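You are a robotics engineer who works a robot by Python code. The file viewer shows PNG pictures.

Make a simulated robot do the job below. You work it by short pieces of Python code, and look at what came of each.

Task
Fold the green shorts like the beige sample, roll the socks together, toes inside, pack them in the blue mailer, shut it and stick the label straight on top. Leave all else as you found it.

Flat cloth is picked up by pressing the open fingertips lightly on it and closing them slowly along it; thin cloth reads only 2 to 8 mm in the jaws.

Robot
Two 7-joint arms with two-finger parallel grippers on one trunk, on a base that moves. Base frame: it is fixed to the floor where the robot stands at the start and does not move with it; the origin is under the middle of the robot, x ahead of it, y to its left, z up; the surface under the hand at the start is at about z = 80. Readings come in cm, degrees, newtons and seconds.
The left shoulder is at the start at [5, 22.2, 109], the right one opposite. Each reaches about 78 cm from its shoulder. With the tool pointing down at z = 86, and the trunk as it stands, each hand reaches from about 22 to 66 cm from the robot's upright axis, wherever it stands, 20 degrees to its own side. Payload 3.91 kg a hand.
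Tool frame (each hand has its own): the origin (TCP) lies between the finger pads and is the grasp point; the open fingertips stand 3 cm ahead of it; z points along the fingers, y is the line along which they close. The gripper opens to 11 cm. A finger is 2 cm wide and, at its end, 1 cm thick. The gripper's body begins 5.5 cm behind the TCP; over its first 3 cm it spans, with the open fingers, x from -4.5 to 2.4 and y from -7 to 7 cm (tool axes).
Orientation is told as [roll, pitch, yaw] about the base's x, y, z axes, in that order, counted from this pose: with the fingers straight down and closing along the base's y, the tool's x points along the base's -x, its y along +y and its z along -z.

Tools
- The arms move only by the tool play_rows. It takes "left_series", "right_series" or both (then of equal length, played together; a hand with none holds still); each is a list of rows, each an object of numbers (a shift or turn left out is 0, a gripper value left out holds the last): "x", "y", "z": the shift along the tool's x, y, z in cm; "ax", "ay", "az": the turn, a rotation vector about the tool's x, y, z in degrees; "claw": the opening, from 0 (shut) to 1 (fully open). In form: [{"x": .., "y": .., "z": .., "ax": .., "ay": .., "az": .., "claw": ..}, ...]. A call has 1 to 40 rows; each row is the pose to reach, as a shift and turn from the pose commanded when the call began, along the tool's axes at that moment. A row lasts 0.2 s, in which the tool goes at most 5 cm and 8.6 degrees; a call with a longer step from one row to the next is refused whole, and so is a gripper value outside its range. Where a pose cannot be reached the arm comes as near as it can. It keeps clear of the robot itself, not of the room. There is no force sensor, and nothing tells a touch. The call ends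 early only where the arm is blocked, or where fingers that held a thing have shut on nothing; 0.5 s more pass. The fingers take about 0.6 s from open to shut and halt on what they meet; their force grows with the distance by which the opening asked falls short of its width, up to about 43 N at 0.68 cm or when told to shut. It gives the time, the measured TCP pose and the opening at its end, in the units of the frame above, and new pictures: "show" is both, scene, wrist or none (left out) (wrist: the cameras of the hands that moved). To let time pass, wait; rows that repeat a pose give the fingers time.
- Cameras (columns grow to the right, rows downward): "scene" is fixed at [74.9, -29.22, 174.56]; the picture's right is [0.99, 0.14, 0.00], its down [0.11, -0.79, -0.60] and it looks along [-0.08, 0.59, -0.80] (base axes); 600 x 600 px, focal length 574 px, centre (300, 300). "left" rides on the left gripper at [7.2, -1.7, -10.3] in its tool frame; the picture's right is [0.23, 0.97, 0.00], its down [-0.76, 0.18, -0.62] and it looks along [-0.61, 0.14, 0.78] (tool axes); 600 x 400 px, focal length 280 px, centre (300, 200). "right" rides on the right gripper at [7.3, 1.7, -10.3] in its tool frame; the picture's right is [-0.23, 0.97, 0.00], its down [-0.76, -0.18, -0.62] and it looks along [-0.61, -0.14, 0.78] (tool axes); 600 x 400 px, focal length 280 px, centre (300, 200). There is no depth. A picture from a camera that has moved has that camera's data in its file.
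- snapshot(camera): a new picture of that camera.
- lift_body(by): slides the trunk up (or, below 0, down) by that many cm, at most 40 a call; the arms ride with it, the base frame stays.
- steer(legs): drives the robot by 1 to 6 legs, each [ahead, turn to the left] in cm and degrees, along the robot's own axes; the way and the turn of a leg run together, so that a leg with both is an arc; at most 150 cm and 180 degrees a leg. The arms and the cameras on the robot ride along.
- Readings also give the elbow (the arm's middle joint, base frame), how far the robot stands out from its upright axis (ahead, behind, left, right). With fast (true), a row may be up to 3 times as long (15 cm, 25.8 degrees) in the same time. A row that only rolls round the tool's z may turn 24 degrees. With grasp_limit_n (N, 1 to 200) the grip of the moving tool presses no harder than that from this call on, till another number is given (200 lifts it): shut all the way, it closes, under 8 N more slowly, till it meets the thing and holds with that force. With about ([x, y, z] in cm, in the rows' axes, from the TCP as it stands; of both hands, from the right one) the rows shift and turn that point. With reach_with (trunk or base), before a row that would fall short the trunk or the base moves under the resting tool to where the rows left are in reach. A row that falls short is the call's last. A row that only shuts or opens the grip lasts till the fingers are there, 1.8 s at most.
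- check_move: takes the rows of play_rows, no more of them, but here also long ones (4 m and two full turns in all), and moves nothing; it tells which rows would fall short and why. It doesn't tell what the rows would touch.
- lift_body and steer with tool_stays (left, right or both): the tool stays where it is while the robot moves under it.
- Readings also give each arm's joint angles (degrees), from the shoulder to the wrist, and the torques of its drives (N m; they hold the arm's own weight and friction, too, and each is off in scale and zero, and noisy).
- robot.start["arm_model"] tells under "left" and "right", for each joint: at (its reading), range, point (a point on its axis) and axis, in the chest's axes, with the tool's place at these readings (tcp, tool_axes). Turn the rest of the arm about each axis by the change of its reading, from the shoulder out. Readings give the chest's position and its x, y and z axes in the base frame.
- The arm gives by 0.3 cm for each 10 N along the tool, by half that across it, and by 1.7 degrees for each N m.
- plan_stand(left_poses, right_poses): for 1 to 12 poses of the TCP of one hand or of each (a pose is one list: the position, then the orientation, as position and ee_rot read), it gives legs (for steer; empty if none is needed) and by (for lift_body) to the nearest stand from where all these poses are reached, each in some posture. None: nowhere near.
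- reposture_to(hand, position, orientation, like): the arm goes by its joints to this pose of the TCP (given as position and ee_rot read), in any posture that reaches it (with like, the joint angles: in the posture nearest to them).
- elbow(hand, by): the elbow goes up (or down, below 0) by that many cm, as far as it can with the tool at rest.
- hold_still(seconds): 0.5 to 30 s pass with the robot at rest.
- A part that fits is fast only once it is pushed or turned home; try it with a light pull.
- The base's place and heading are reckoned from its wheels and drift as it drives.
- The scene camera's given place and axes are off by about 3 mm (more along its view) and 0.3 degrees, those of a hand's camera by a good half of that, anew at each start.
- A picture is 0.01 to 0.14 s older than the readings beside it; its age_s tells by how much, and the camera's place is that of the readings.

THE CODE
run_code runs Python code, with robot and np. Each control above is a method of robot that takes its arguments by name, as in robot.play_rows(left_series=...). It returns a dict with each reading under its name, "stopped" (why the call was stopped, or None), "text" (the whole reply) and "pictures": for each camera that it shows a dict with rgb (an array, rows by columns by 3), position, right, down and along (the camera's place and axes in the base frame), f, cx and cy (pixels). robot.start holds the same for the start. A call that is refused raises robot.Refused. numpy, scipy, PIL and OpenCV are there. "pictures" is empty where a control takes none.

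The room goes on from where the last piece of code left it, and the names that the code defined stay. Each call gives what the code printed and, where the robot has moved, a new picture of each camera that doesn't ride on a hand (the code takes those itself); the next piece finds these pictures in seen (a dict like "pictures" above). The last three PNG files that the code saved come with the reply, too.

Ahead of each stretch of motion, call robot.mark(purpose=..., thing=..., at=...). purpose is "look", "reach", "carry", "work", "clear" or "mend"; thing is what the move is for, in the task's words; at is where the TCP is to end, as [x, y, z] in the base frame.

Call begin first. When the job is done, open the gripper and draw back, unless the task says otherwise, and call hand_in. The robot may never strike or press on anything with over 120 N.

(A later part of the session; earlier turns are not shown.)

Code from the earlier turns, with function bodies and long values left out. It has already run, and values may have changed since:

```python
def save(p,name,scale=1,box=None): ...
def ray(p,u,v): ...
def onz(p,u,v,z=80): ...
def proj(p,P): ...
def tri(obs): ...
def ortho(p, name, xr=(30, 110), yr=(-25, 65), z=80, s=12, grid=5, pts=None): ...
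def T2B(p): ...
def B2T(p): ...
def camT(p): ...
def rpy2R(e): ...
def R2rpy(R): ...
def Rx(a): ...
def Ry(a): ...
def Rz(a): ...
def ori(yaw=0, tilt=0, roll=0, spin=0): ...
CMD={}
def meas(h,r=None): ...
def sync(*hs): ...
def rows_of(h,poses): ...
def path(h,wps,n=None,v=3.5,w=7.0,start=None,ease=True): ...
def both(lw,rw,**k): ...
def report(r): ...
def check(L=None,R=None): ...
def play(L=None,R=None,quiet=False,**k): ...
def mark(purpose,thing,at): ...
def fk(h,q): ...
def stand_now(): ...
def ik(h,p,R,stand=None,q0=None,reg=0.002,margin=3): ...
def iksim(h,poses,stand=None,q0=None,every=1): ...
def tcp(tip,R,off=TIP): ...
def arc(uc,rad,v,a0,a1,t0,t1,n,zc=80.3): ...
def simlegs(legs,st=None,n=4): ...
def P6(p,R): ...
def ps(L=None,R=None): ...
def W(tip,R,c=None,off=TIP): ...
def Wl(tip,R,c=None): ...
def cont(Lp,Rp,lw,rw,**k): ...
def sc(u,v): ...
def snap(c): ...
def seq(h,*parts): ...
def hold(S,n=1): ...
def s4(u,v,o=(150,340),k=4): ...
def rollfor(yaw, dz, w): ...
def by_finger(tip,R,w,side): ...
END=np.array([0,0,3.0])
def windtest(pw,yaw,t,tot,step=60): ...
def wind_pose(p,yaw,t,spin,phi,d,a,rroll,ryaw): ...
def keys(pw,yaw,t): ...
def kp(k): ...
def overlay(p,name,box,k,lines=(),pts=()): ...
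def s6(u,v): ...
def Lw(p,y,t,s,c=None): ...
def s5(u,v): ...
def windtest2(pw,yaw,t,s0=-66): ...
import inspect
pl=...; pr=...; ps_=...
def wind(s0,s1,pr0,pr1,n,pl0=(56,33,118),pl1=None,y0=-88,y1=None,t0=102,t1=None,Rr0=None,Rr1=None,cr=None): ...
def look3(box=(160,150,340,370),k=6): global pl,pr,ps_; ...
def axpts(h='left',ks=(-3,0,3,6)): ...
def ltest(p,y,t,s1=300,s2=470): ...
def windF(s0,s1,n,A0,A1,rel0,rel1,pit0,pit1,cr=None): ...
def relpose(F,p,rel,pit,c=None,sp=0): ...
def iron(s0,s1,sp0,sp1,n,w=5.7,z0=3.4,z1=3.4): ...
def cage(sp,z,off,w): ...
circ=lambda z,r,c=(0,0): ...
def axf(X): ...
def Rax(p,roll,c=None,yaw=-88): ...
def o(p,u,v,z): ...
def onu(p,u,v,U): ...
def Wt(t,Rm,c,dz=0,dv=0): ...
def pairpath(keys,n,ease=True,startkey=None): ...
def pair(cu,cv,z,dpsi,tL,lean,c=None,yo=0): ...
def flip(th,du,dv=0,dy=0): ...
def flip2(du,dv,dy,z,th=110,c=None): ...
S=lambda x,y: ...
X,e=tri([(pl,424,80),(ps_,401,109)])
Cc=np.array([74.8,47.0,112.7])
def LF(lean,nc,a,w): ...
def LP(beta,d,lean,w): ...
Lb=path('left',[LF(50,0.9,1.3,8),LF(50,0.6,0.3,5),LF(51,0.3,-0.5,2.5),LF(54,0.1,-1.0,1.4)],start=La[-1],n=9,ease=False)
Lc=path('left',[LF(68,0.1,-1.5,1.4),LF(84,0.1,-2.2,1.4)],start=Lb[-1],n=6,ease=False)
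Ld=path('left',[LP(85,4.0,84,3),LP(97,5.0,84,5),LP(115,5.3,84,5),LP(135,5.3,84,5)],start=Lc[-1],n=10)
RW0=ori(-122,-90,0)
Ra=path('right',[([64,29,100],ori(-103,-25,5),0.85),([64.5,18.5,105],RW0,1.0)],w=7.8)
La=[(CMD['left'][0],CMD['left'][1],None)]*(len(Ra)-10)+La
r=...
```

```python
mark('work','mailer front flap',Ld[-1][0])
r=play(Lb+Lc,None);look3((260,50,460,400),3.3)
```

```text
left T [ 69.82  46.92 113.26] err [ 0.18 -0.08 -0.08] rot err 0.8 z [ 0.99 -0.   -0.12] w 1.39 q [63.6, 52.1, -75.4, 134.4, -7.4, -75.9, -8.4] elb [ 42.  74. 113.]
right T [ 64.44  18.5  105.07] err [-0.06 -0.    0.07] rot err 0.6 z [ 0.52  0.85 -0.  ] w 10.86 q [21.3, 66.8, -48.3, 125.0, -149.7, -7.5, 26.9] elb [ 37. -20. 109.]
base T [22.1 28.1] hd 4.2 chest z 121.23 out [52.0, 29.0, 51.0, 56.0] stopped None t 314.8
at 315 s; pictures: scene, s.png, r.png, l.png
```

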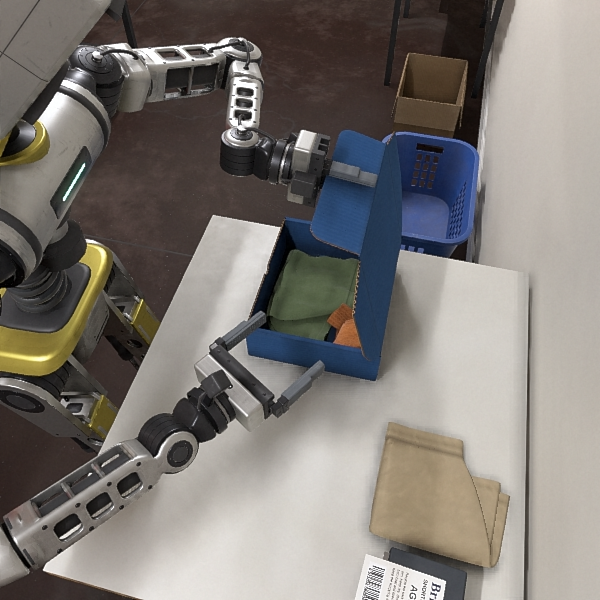

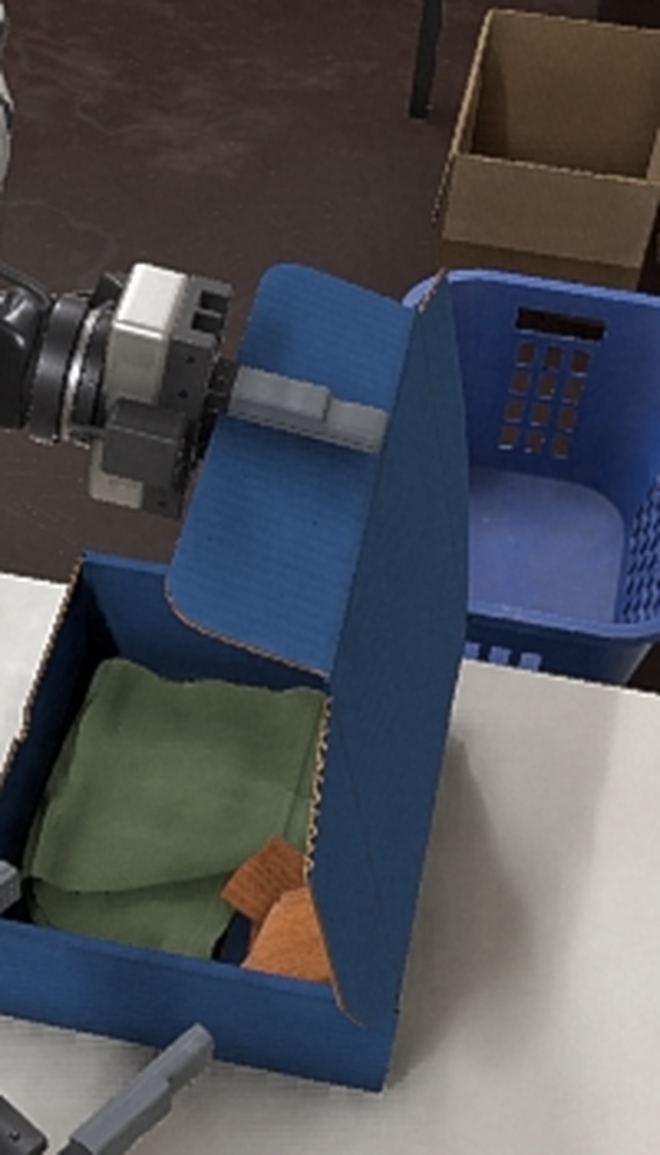

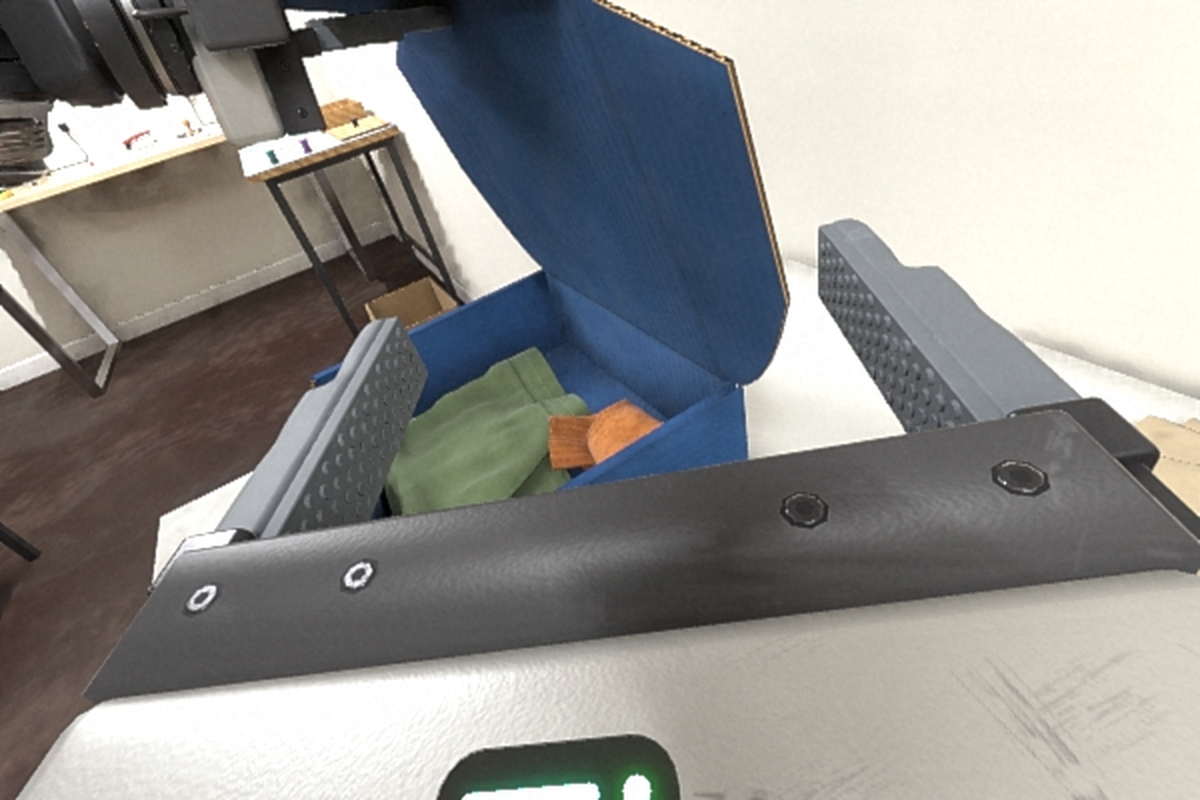

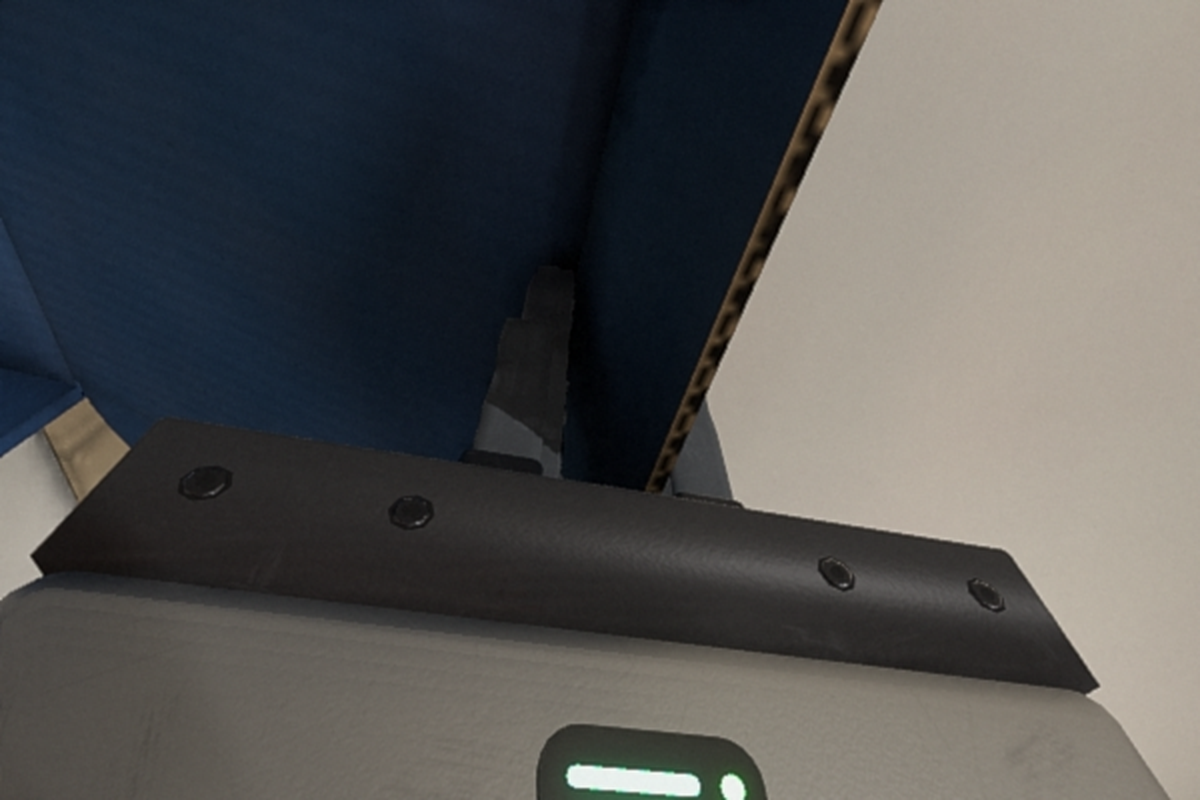

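```python
def onv(p,u,v,V):
    o_,d=ray(p,u,v);return o_+d*(V-o_[1])/d[1]
S=lambda x,y:(260+x/3.3,50+y/3.3)
print('near-right bottom',o(ps_,248,357,80),'far-right bottom',o(ps_,*S(383,1089),80),'near-left top',o(ps_,*S(83,553),89.2),'near-right top',o(ps_,248,326,89.2))
for nm,(x,y),V in [('crease R',(330,675),32.7),('crease L',(413,305),58.7),('flap R tip',(168,585),34.2),('flap L tip',(268,270),57.3),('hinge R',(397,1000),32)]:
    print(nm,np.round(onv(ps_,*S(x,y),V),1))
print('wing corner',tri([(ps_,*S(308,875)),(pr,366,30)]),tri([(ps_,*S(330,700)),(pr,300,1)]))
print('hinge R',np.round(onv(pr,370,192,32),1),'hinge L',np.round(onv(pr,272,135,59.3),1))
ortho(ps_,'b.png',(46,88),(22,68),89.2,22)
```

```text
near-right bottom [54.4 31.1 80. ] far-right bottom [79.  32.1 80. ] near-left top [54.3 60.1 89.2] near-right top [54.8 32.1 89.2]
crease R [ 73.1  32.7 113. ]
crease L [ 72.7  58.7 112.8]
flap R tip [ 65.5  34.2 115.1]
flap L tip [ 65.3  57.3 114.7]
hinge R [78.8 32.  89.6]
wing corner (array([ 74.02803115,  24.67316844, 109.00382055]), [0.21, 0.21]) (array([ 73.72089758,  32.20375171, 111.25042156]), [0.66, 0.66])
hinge R [79.5 32.  88.6] hinge L [78.5 59.3 89.3]
at 315 s; pictures: b.png
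```

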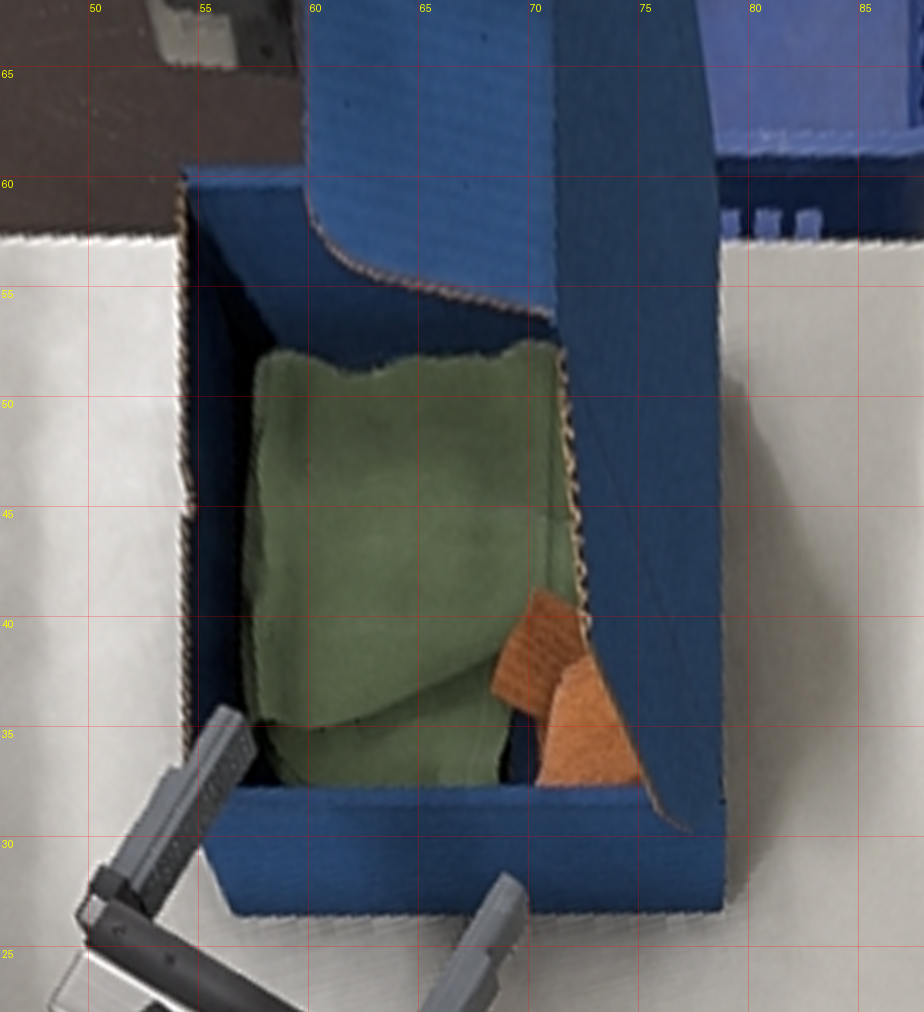

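```python
pe,Re=CMD['left'];piv=np.array([0,-0.7,3]);P0=pe+Re@piv;print(P0)
for l1 in (130,122,115):
    n=11;s=np.arange(1,n+1)/n;a=0.15;vm=1/(1-a);s=np.where(s<a,vm*s*s/(2*a),np.where(s>1-a,1-vm*(1-s)**2/(2*a),vm*(s-a/2)))
    Le=[W(P0+np.array([-3.2*k,0,-0.6*k*k]),ori(-90,0,84+(l1-84)*k),None,piv) for k in s]
    r=check(Le,None)
    if 'every row' in r['text']: break
print(l1);q=iksim('left',Le,every=5)
```

```text
[ 72.54933475  47.         112.33324948]
every row is in reach
130
left 0 [ 69.5  47.  113.3] [ 62  53 -76 135 -11 -76  -7] 0.0 0.0 elb [ 41.  74. 113.] wr [ 51.  47. 115.]
left 5 [ 67.7  47.  111.8] [ 51  52 -84 128 -55 -75  10] 0.0 0.0 elb [ 39.  74. 109.] wr [ 50.  47. 105.]
left 10 [ 66.6  47.  110.3] [ 47  46 -88 114 -84 -83  25] 0.0 0.0 elb [ 40.  72. 106.] wr [52. 47. 98.]
at 315 s; pictures: scene
```

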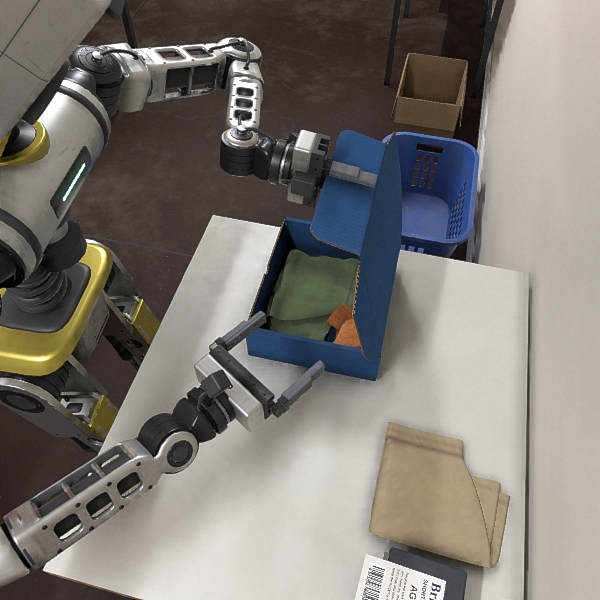

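```python
r=play(Le,None);look3((220,50,460,400),3.3)
```

```text
left T [ 67.28  46.92 111.07] err [ 0.68 -0.08  0.73] rot err 11.9 z [ 0.88 -0.    0.47] w 1.34 q [47.7, 49.6, -84.7, 122.3, -69.2, -76.4, 17.0] elb [ 39.  73. 107.]
right T [ 64.44  18.5  105.07] err [-0.06 -0.    0.07] rot err 0.5 z [ 0.53  0.85 -0.  ] w 10.86 q [21.2, 66.8, -48.3, 124.9, -149.7, -7.5, 26.9] elb [ 37. -20. 109.]
base T [22.1 28.1] hd 4.2 chest z 121.23 out [50.0, 29.0, 50.0, 56.0] stopped stopped in row 8 (left hand): the held thing left the tool; the commanded pose is now the measured one t 317.4
clock: 317.4
left_position: [71.82, 39.63, 111.07]
left_ee_rot: [118.1, 0.0, -96.1]
left_grip_width: 1.34
left_joint angles: [47.7, 49.6, -84.7, 122.3, -69.2, -76.4, 17.0]
left_joint torques: [8.56, 3.32, 5.18, 3.77, -0.91, -0.25, 0.02]
left_elbow: [46.7, 68.5, 107.4]
right_position: [66.02, 11.66, 105.07]
right_ee_rot: [83.6, 89.6, -44.1]
right_grip_width: 10.86
right_joint angles: [21.2, 66.8, -48.3, 124.9, -149.7, -7.5, 26.9]
right_joint torques: [7.9, 4.06, 5.08, 0.72, 0.01, -0.77, 0.03]
right_elbow: [34.4, -23.7, 109.5]
left joints allow a turn about the tool's z of: [210.0, -160.0]
trunk travel left (down, up): [-45.4, 2.8]
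robot x, y, heading: [24.97, 25.67, -1.8]
stands out: [50.0, 29.0, 50.0, 56.0]
chest position: [24.91, 25.56, 121.23]
chest axes: [[0.9996, -0.0296, -0.0001], [0.0296, 0.9996, 0.0], [0.0001, 0.0, 1.0]]
stopped in row 8 (left hand): the held thing left the tool; the commanded pose is now the measured one
at 317 s; pictures: scene, s.png, r.png, l.png
```

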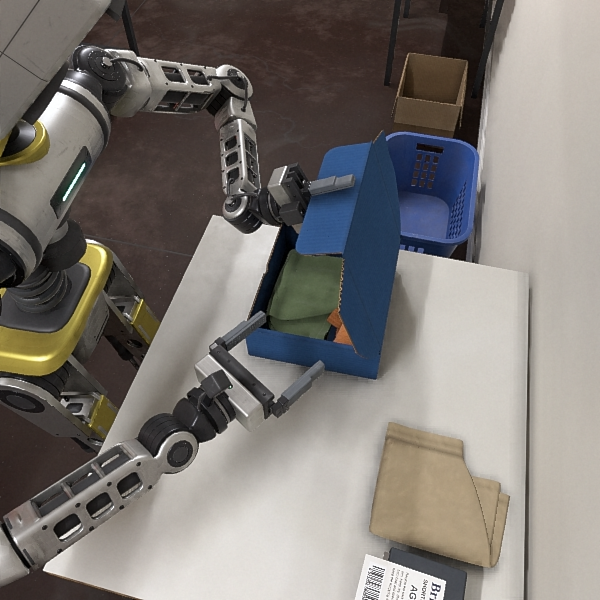

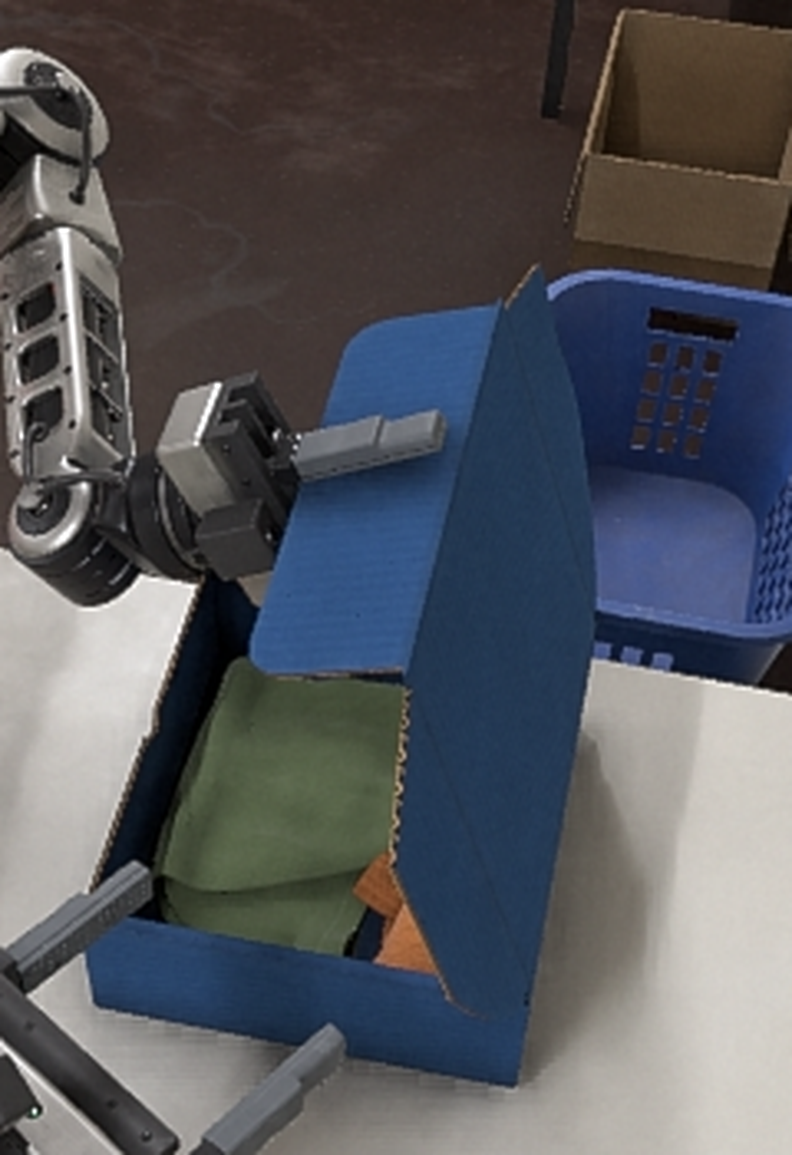

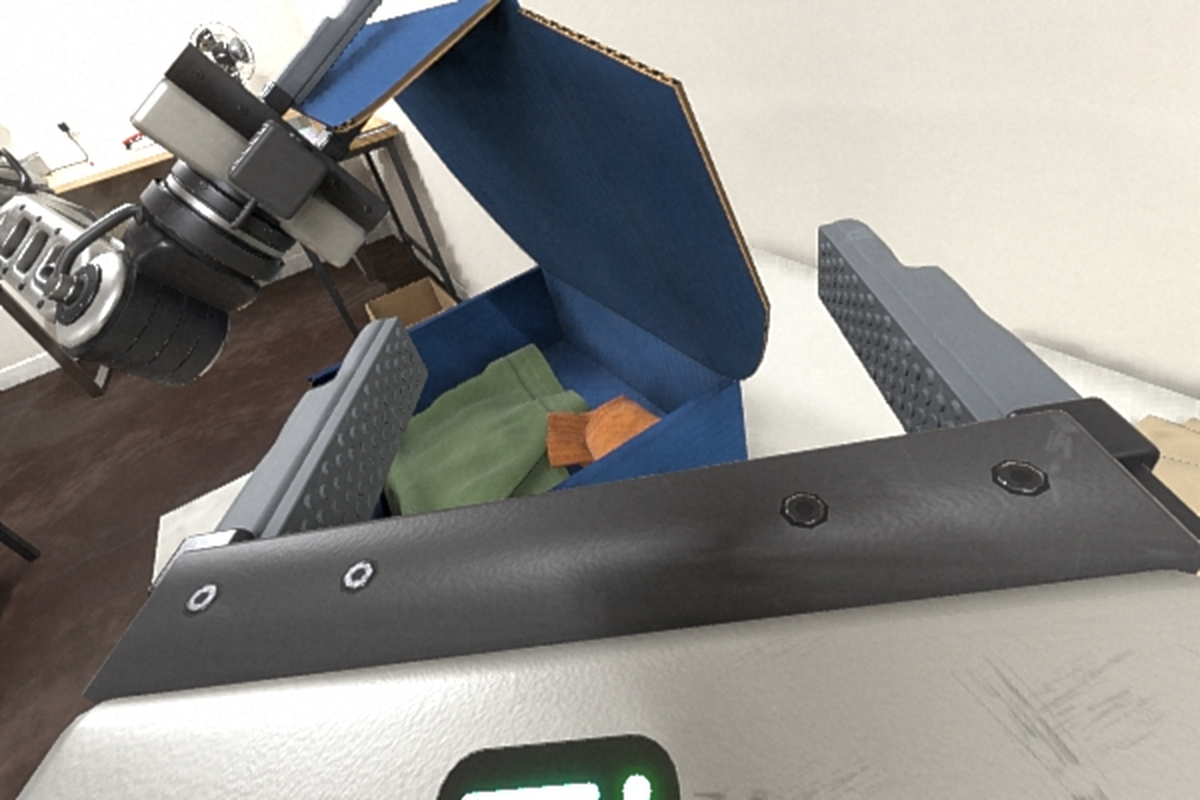

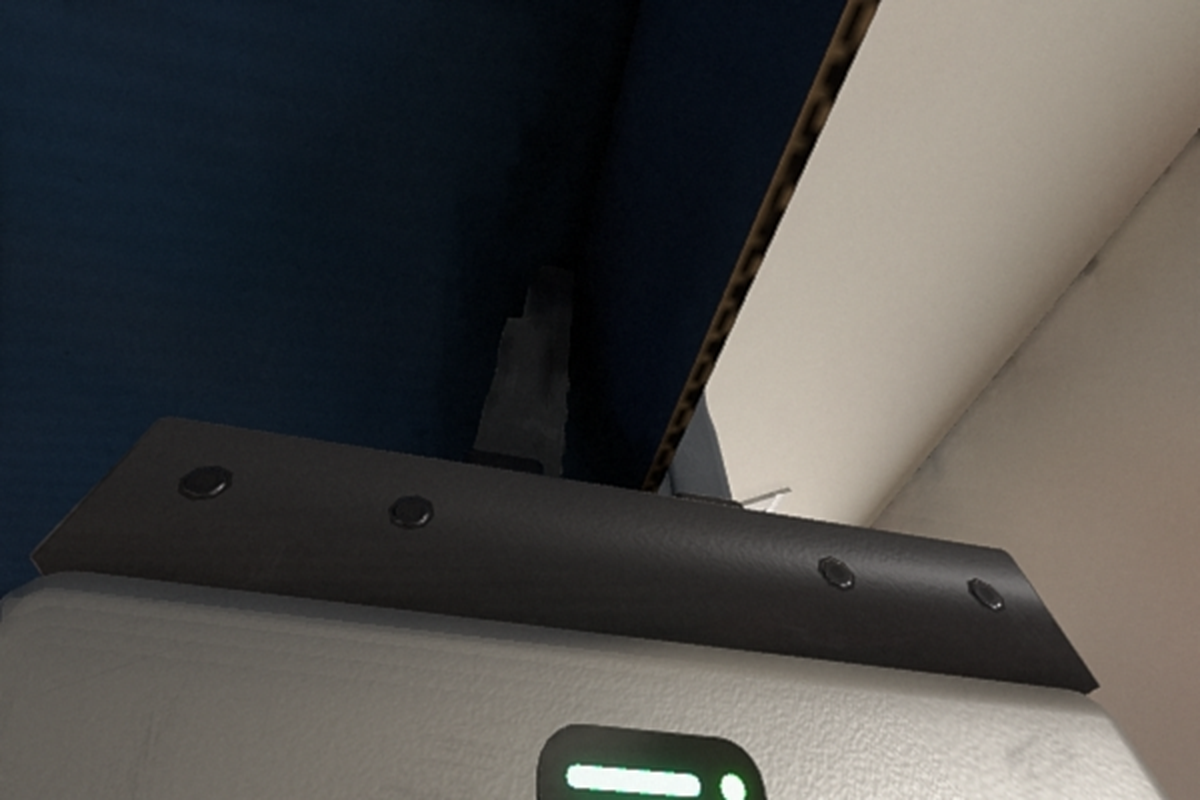

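```python
mark('clear','mailer front flap',[64,52,112.5])
pe,Re=CMD['left']
L=path('left',[([66.4,47,111.2],ori(-90,0,113),0.3),([65.0,48,112],ori(-93,0,104),0.7),([63.5,51,112.5],ori(-100,0,94),1.0)],n=9)
r=check(L,None)
if 'every row' in r['text']:
    r=play(L,None);look3((220,50,460,400),3.3)
```

```text
every row is in reach
left T [ 63.47  50.98 112.53] err [-0.03 -0.02  0.03] rot err 0.2 z [ 0.98 -0.18  0.07] w 10.98 q [53.1, 75.1, -79.7, 143.5, -36.3, -55.9, 11.9] elb [ 31.  79. 116.]
right T [ 64.44  18.5  105.08] err [-0.06 -0.    0.08] rot err 0.5 z [ 0.53  0.85 -0.  ] w 10.86 q [21.2, 66.8, -48.3, 124.9, -149.7, -7.5, 26.9] elb [ 37. -20. 109.]
base T [22.1 28.1] hd 4.2 chest z 121.23 out [48.0, 29.0, 56.0, 56.0] stopped None t 319.7
at 320 s; pictures: scene, s.png, r.png, l.png
```

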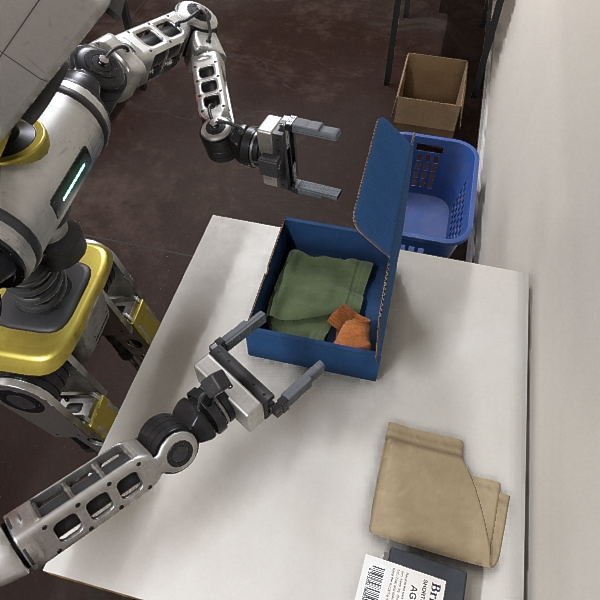

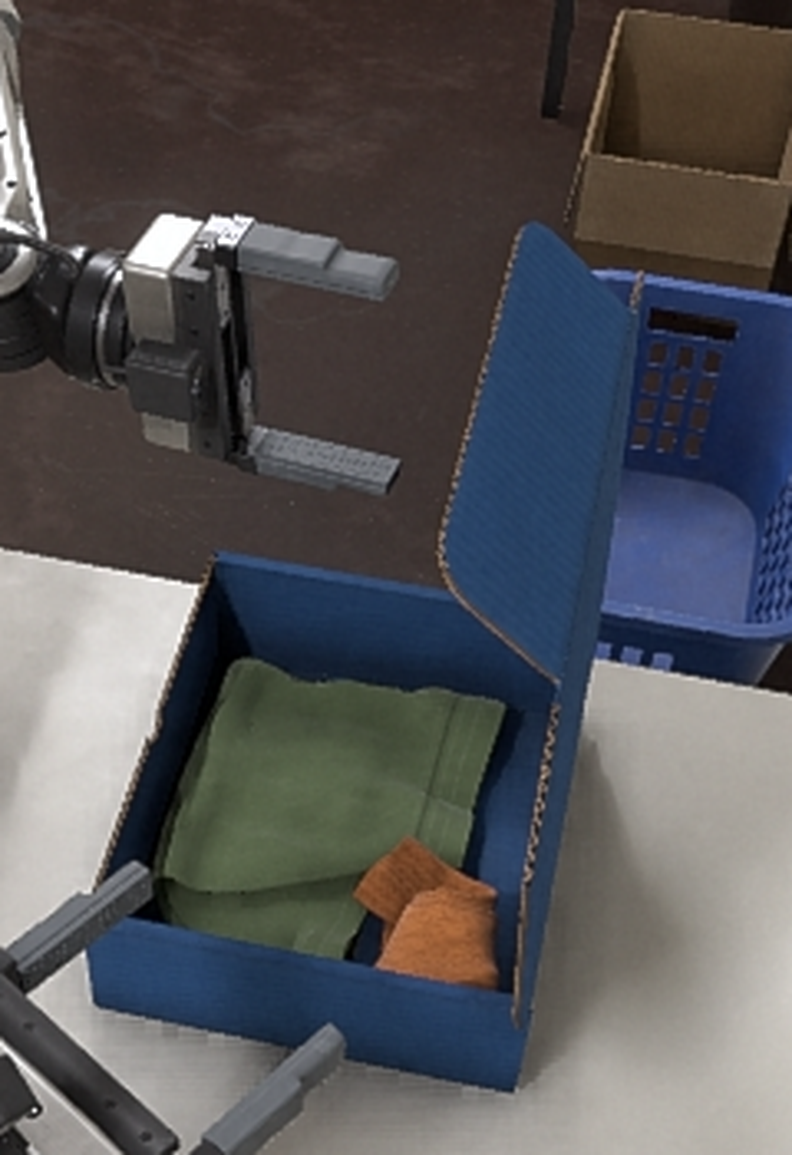

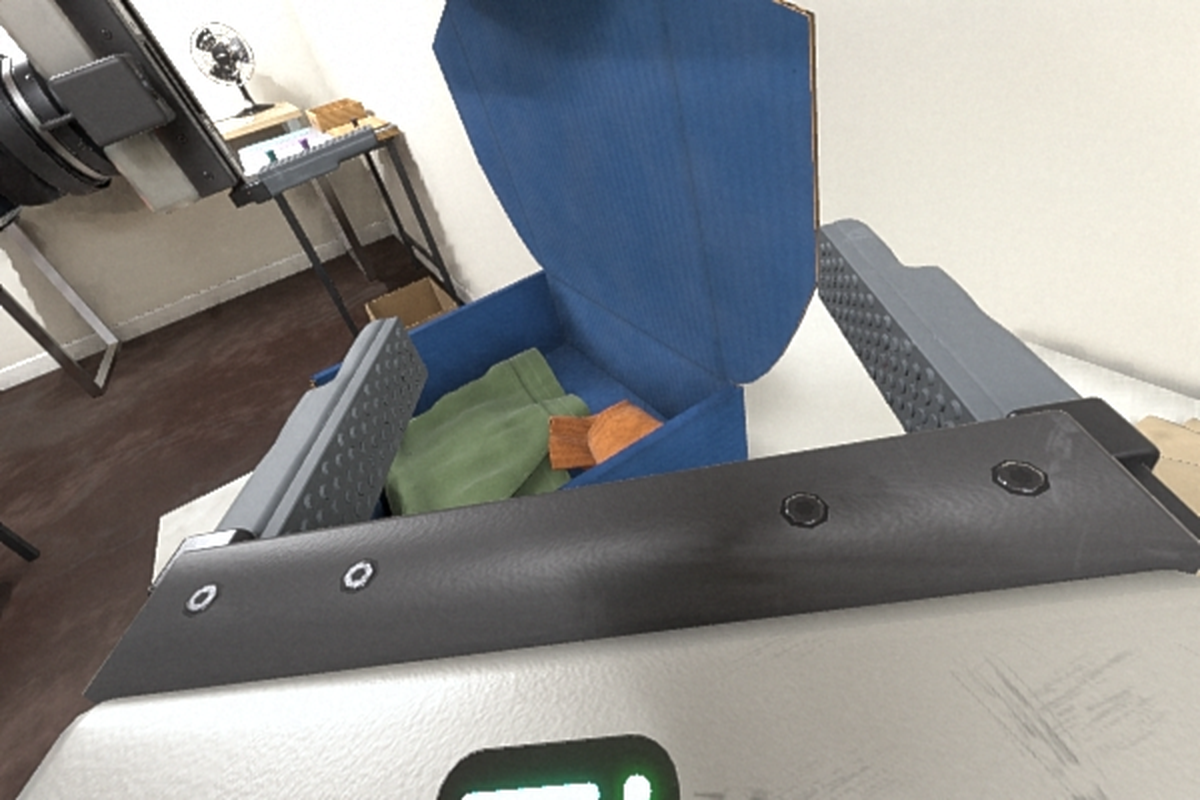

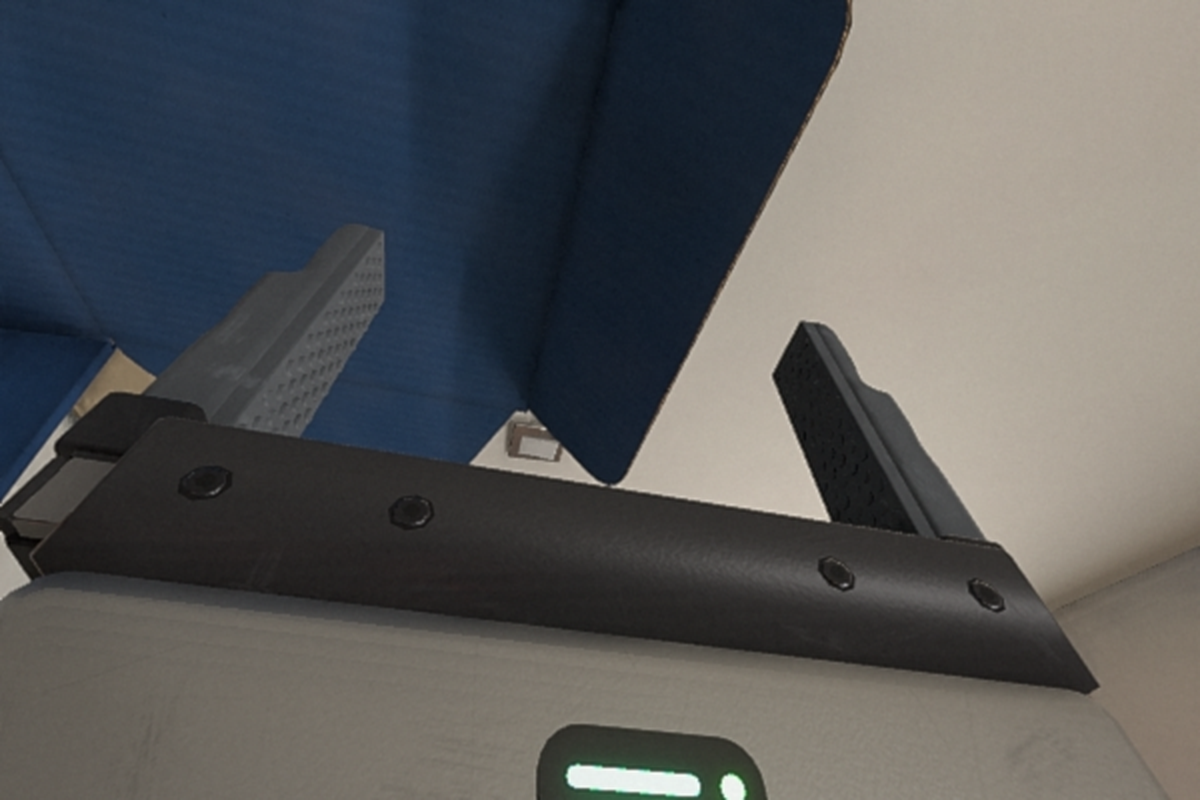

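```python
S=lambda x,y:(220+x/3.3,50+y/3.3)
print('near-right bottom',o(ps_,*S(95,1005),80),'far-right bottom',o(ps_,*S(516,1090),80),'near-left top',o(ps_,*S(216,553),89.2),'near-right top',o(ps_,*S(85,913),89.2),'far-right top',o(ps_,*S(531,1000),89.2))
for nm,(x,y),V in [('crease R',(556,680),32.8),('crease L',(629,310),58.6),('flap R tip',(441,555),34.8),('flap L tip',(520,228),56.6),('wingL tip',(641,273),66.8),('wingR tip',(529,880),24.6),('wingR low',(519,985),24.8)]:
    print(nm,np.round(onv(ps_,*S(x,y),V),1))
print('crease R',tri([(ps_,*S(556,680)),(pl,264,205)]))
print('flap R tip',tri([(ps_,*S(443,565)),(pl,306,242)]))
print('wingR tip',tri([(ps_,*S(529,880)),(pr,406,6)]))
print('wingL tip',tri([(ps_,*S(641,273)),(pr,217,23)]))
print('hinge R',tri([(pl,56,172),(pr,366,191)]))
def onpl(p,u,v,P0_,nrm):
    o_,d=ray(p,u,v);return o_+d*((np.array(P0_)-o_)@nrm)/(d@nrm)
nrm=np.array([np.cos(np.radians(3.5)),0,np.sin(np.radians(3.5))]);H0=np.array([78.7,32,89.1])
for (x,y) in [(811,13),(816,150),(818,280),(812,305),(795,340),(770,370),(748,383),(722,385),(700,200),(672,10),(434,45),(455,105),(490,180),(520,235),(545,270)]:
    print((x,y),np.round(onpl(pr,x/2,y/2,H0,nrm),1))
```

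```text
near-right bottom [54.4 31.7 80. ] far-right bottom [79.1 32.  80. ] near-left top [54.3 60.2 89.2] near-right top [54.4 31.9 89.2] far-right top [78.9 32.3 89.2]
crease R [ 77.1  32.8 113.6]
crease L [ 76.9  58.6 113.4]
flap R tip [ 71.4  34.8 117.8]
flap L tip [ 71.1  56.6 118.6]
wingL tip [ 77.1  66.8 109.7]
wingR tip [ 77.6  24.6 110.3]
wingR low [ 78.1  24.8 102. ]
crease R (array([ 76.92304071,  33.42939402, 112.67007084]), [0.22, 0.22])
flap R tip (array([ 71.46775222,  34.44643921, 117.43754069]), [0.13, 0.13])
wingR tip (array([ 77.74027349,  24.916772  , 109.48272433]), [0.26, 0.26])
wingL tip (array([ 77.32421755,  66.76907468, 109.54475235]), [0.28, 0.28])
hinge R (array([78.85662862, 32.08367467, 88.93780863]), [0.15, 0.15])
(811, 13) [ 77.5  24.4 109.4]
(816, 150) [ 77.7  24.4 105. ]
(818, 280) [78.1 24.5 99.4]
(812, 305) [78.2 24.8 97.9]
(795, 340) [78.3 26.  95.4]
(770, 370) [78.5 28.1 92.3]
(748, 383) [78.6 30.2 90.2]
(722, 385) [78.7 32.9 88.5]
(700, 200) [ 77.9  31.9 101.6]
(672, 10) [ 77.4  31.7 110. ]
(434, 45) [ 77.5  66.2 109.5]
(455, 105) [ 77.8  67.2 104.5]
(490, 180) [78.2 65.7 97.5]
(520, 235) [78.5 63.  92.2]
(545, 270) [78.7 59.5 89.2]
at 320 s; pictures: none, as the robot has not moved
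```

```python
HB=np.array([78.75,45.85,89.0]);YB=0.57;HWc=13.4   # hinge centre, box yaw, half width between wing creases
def box2T(x,y,z): return HB+Rz(YB)@np.array([x,y,z])
def lidpt(phi,s_,d,y):
    f=np.radians(phi);return box2T(-s_*np.cos(f)-d*np.sin(f),y,s_*np.sin(f)-d*np.cos(f))
S_C=18.3;OV=3.6
def wingR(side,gam):   # side -1 right, +1 left ; camera up
    return ori(-side*(90-gam)+YB,90,0,180)
def wing_edge(side,al,gam,w,back=0,out=0,phi=86):
    a_=np.radians(al);E=lidpt(phi,S_C,8*np.sin(a_)-0.18*np.cos(a_),side*(HWc+8*np.cos(a_)+0.18*np.sin(a_)))
    Rm=wingR(side,gam);nO=Rm[:,1]*np.sign(Rm[:,1]@np.array([np.cos(np.radians(gam)),side*np.sin(np.radians(gam)),0]))
    T=E+Rm[:,2]*(OV-back)+nO*out
    return (T-nO*w/2-Rm[:,2]*3,Rm,w/11)
def wing_tip(side,al,gam,w,phi=86,back=0,out=0):
    a_=np.radians(al);d=8-OV;T=lidpt(phi,S_C,d*np.sin(a_)-0.18*np.cos(a_),side*(HWc+d*np.cos(a_)+0.18*np.sin(a_)))
    Rm=wingR(side,gam);nO=Rm[:,1]*np.sign(Rm[:,1]@np.array([np.cos(np.radians(gam)),side*np.sin(np.radians(gam)),0]))
    T=T-Rm[:,2]*back+nO*out
    return (T-nO*w/2-Rm[:,2]*3,Rm,w/11)
def ease(n,a=0.15):
    s=np.arange(1,n+1)/n;vm=1/(1-a);return np.where(s<a,vm*s*s/(2*a),np.where(s>1-a,1-vm*(1-s)**2/(2*a),vm*(s-a/2)))
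def wingplan(side,gend=40):
    A=[wing_edge(side,43*k,25+43*k,2.05) for k in ease(9)]
    B=[wing_edge(side,43+25*k,68,2.05+3*k) for k in np.arange(1,7)/6]
    C=[wing_tip(side,68+32*k,68-18*k,5.05+2*k) for k in np.arange(1,7)/6]
    D=[wing_tip(side,100,50+(gend-50)*k,7.05,86-59*k) for k in ease(16)]
    return A,B,C,D
preL=path('left',[([65,64,110],ori(-35,90,0,180-50),0.6),wing_edge(1,0,25,4.5,6.5,1.2),wing_edge(1,0,25,4.5,0,1.2)],w=7.8)
preR=path('right',[wing_edge(-1,0,25,4.5,6.5,1.2),wing_edge(-1,0,25,4.5,0,1.2)],n=len(preL))
print(len(preL));r=check(preL,preR)
PL=sum(wingplan(1),[]);PR=sum(wingplan(-1),[])
r=check((preL+PL)[1::2],(preR+PR)[1::2])
q=iksim('left',preL+PL,every=6);q=iksim('right',preR+PR,every=6)
```

```text
19
every row is in reach
every row is in reach
left 0 [ 63.5  51.4 112.4] [ 55  76 -82 141 -40 -53  15] 0.7 1.2 elb [ 31.  79. 116.] wr [ 46.  55. 110.]
left 6 [ 64.7  62.6 110.3] [  53   94  -79  117 -123  -27   77] 0.0 0.0 elb [ 23.  80. 122.] wr [ 49.  73. 110.]
left 12 [ 70.7  71.  107.7] [  77   71 -102   63 -161  -72   79] 0.0 0.0 elb [ 35.  79. 118.] wr [ 60.  87. 107.]
left 18 [ 76.8  66.2 107.3] [  80   52 -108   43 -161  -81   68] 0.0 0.0 elb [ 43.  74. 117.] wr [ 69.  83. 107.]
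left 24 [ 73.4  65.  107. ] [  76   77 -100   92 -139  -32   40] 0.0 0.0 elb [ 32.  80. 119.] wr [ 58.  76. 107.]
left 30 [ 70.7  62.  106.8] [ 66  81 -93 112 -85 -24 -17] 0.0 0.0 elb [ 29.  80. 119.] wr [ 53.  69. 107.]
left 36 [ 68.9  58.7 107. ] [  68   82  -95  114 -104  -23    0] 0.0 0.0 elb [ 29.  80. 119.] wr [ 52.  68. 107.]
left 42 [ 66.   57.9 106. ] [  73   84 -102  112 -132  -30   25] 0.0 0.0 elb [ 28.  80. 119.] wr [ 52.  70. 106.]
left 48 [ 59.3  58.2 100.8] [  66   88 -109  113 -137  -42   20] 0.0 0.0 elb [ 26.  80. 119.] wr [ 46.  72. 101.]
left 54 [55.8 58.5 93.7] [  58   81 -115  103 -138  -55   13] 0.0 0.0 elb [ 28.  80. 117.] wr [43. 73. 94.]
left 55 [55.7 58.5 93.4] [  57   81 -115  102 -138  -55   13] 0.0 0.0 elb [ 28.  80. 117.] wr [43. 73. 93.]
right 0 [ 64.7  18.5 105.1] [  21   66  -48  125 -150   -7   27] 0.0 0.0 elb [ 37. -20. 109.] wr [ 55.   2. 105.]
right 6 [ 70.9  18.8 106.7] [  53   64  -74  111 -159  -15   46] 0.0 0.0 elb [ 43. -19. 113.] wr [ 62.   2. 107.]
right 12 [ 75.5  20.5 107.3] [  67   56  -86   98 -161  -22   54] 0.0 0.0 elb [ 47. -16. 114.] wr [ 68.   3. 107.]
right 18 [ 77.2  25.4 107.3] [  67   47  -85   94 -161  -17   53] 0.0 0.0 elb [ 50. -13. 113.] wr [ 69.   8. 107.]
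right 24 [ 73.7  26.6 107. ] [  13   12  -23  117 -161   32    0] 0.0 0.0 elb [37.  1. 93.] wr [ 58.  15. 107.]
right 26 [ 72.7  27.4 106.9] [   0  -20  -10  119 -161   37  -35] 0.29 2.0 elb [30. 17. 93.] wr [ 56.  19. 106.]
right 27 [ 72.5  27.6 106.9] [  -1  -20  -10  119 -161   34  -36] 0.53 3.5 elb [30. 17. 93.] wr [ 55.  19. 106.]
right 28 [ 72.   28.2 106.9] [  -2  -20  -11  119 -161   34  -36] 0.62 4.1 elb [29. 17. 93.] wr [ 55.  19. 106.]
right 29 [ 71.5  28.9 106.8] [  -3  -20  -12  119 -161   33  -36] 0.71 4.7 elb [29. 17. 93.] wr [ 55.  20. 105.]
right 30 [ 71.1  29.6 106.8] [  -4  -20  -14  119 -161   32  -37] 0.8 5.3 elb [28. 17. 93.] wr [ 54.  20. 105.]
right 31 [ 70.6  30.3 106.8] [  -4  -20  -15  119 -161   30  -37] 0.89 5.9 elb [28. 17. 93.] wr [ 54.  21. 105.]
right 32 [ 70.2  31.  106.8] [  -5  -20  -16  118 -161   29  -37] 0.99 6.5 elb [27. 17. 93.] wr [ 54.  21. 105.]
right 33 [ 69.9  31.8 106.7] [  -6  -20  -17  118 -161   28  -37] 1.09 7.1 elb [27. 17. 93.] wr [ 53.  22. 105.]
right 34 [ 69.6  32.1 107. ] [  -5  -20  -17  119 -161   31  -37] 0.86 5.6 elb [27. 17. 93.] wr [ 53.  22. 105.]
right 35 [ 69.3  32.4 107. ] [  -4  -20  -18  119 -161   34  -36] 0.6 3.9 elb [28. 17. 93.] wr [ 53.  22. 106.]
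right 36 [ 69.1  32.8 107. ] [  -4  -20  -18  120 -161   37  -36] 0.35 2.3 elb [28. 17. 93.] wr [ 53.  22. 106.]
right 42 [ 66.3  33.6 106. ] [  -5  -14  -20  123 -153   41  -36] 0.0 0.0 elb [28. 14. 92.] wr [ 52.  21. 106.]
right 48 [ 59.6  33.2 100.8] [ -17   -1  -26  126 -143   29  -42] 0.0 0.0 elb [22.  7. 92.] wr [ 46.  19. 101.]
right 54 [56.  32.8 93.7] [ -15   18  -37  118 -129    8  -47] 0.0 0.0 elb [23. -2. 93.] wr [44. 18. 94.]
right 55 [56.  32.8 93.4] [ -15   19  -38  118 -128    7  -47] 0.0 0.0 elb [24. -2. 93.] wr [44. 18. 93.]
at 320 s; pictures: scene
```

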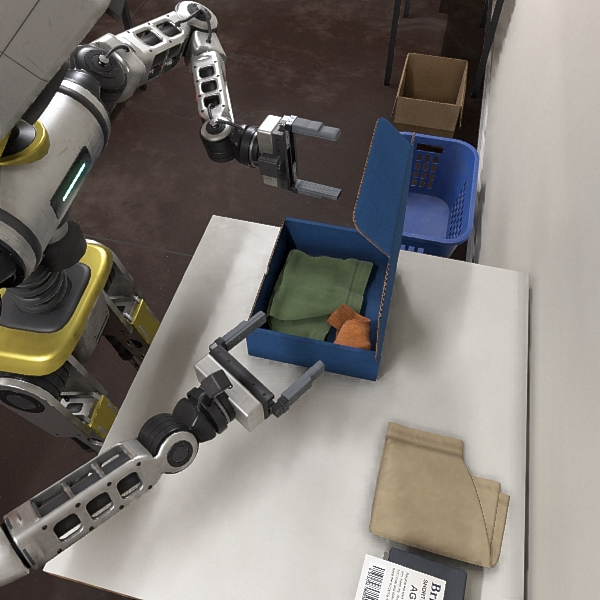

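```python
import inspect
look3((0,0,600,600),2)
```

```text
at 320 s; pictures: s.png, r.png, l.png
```

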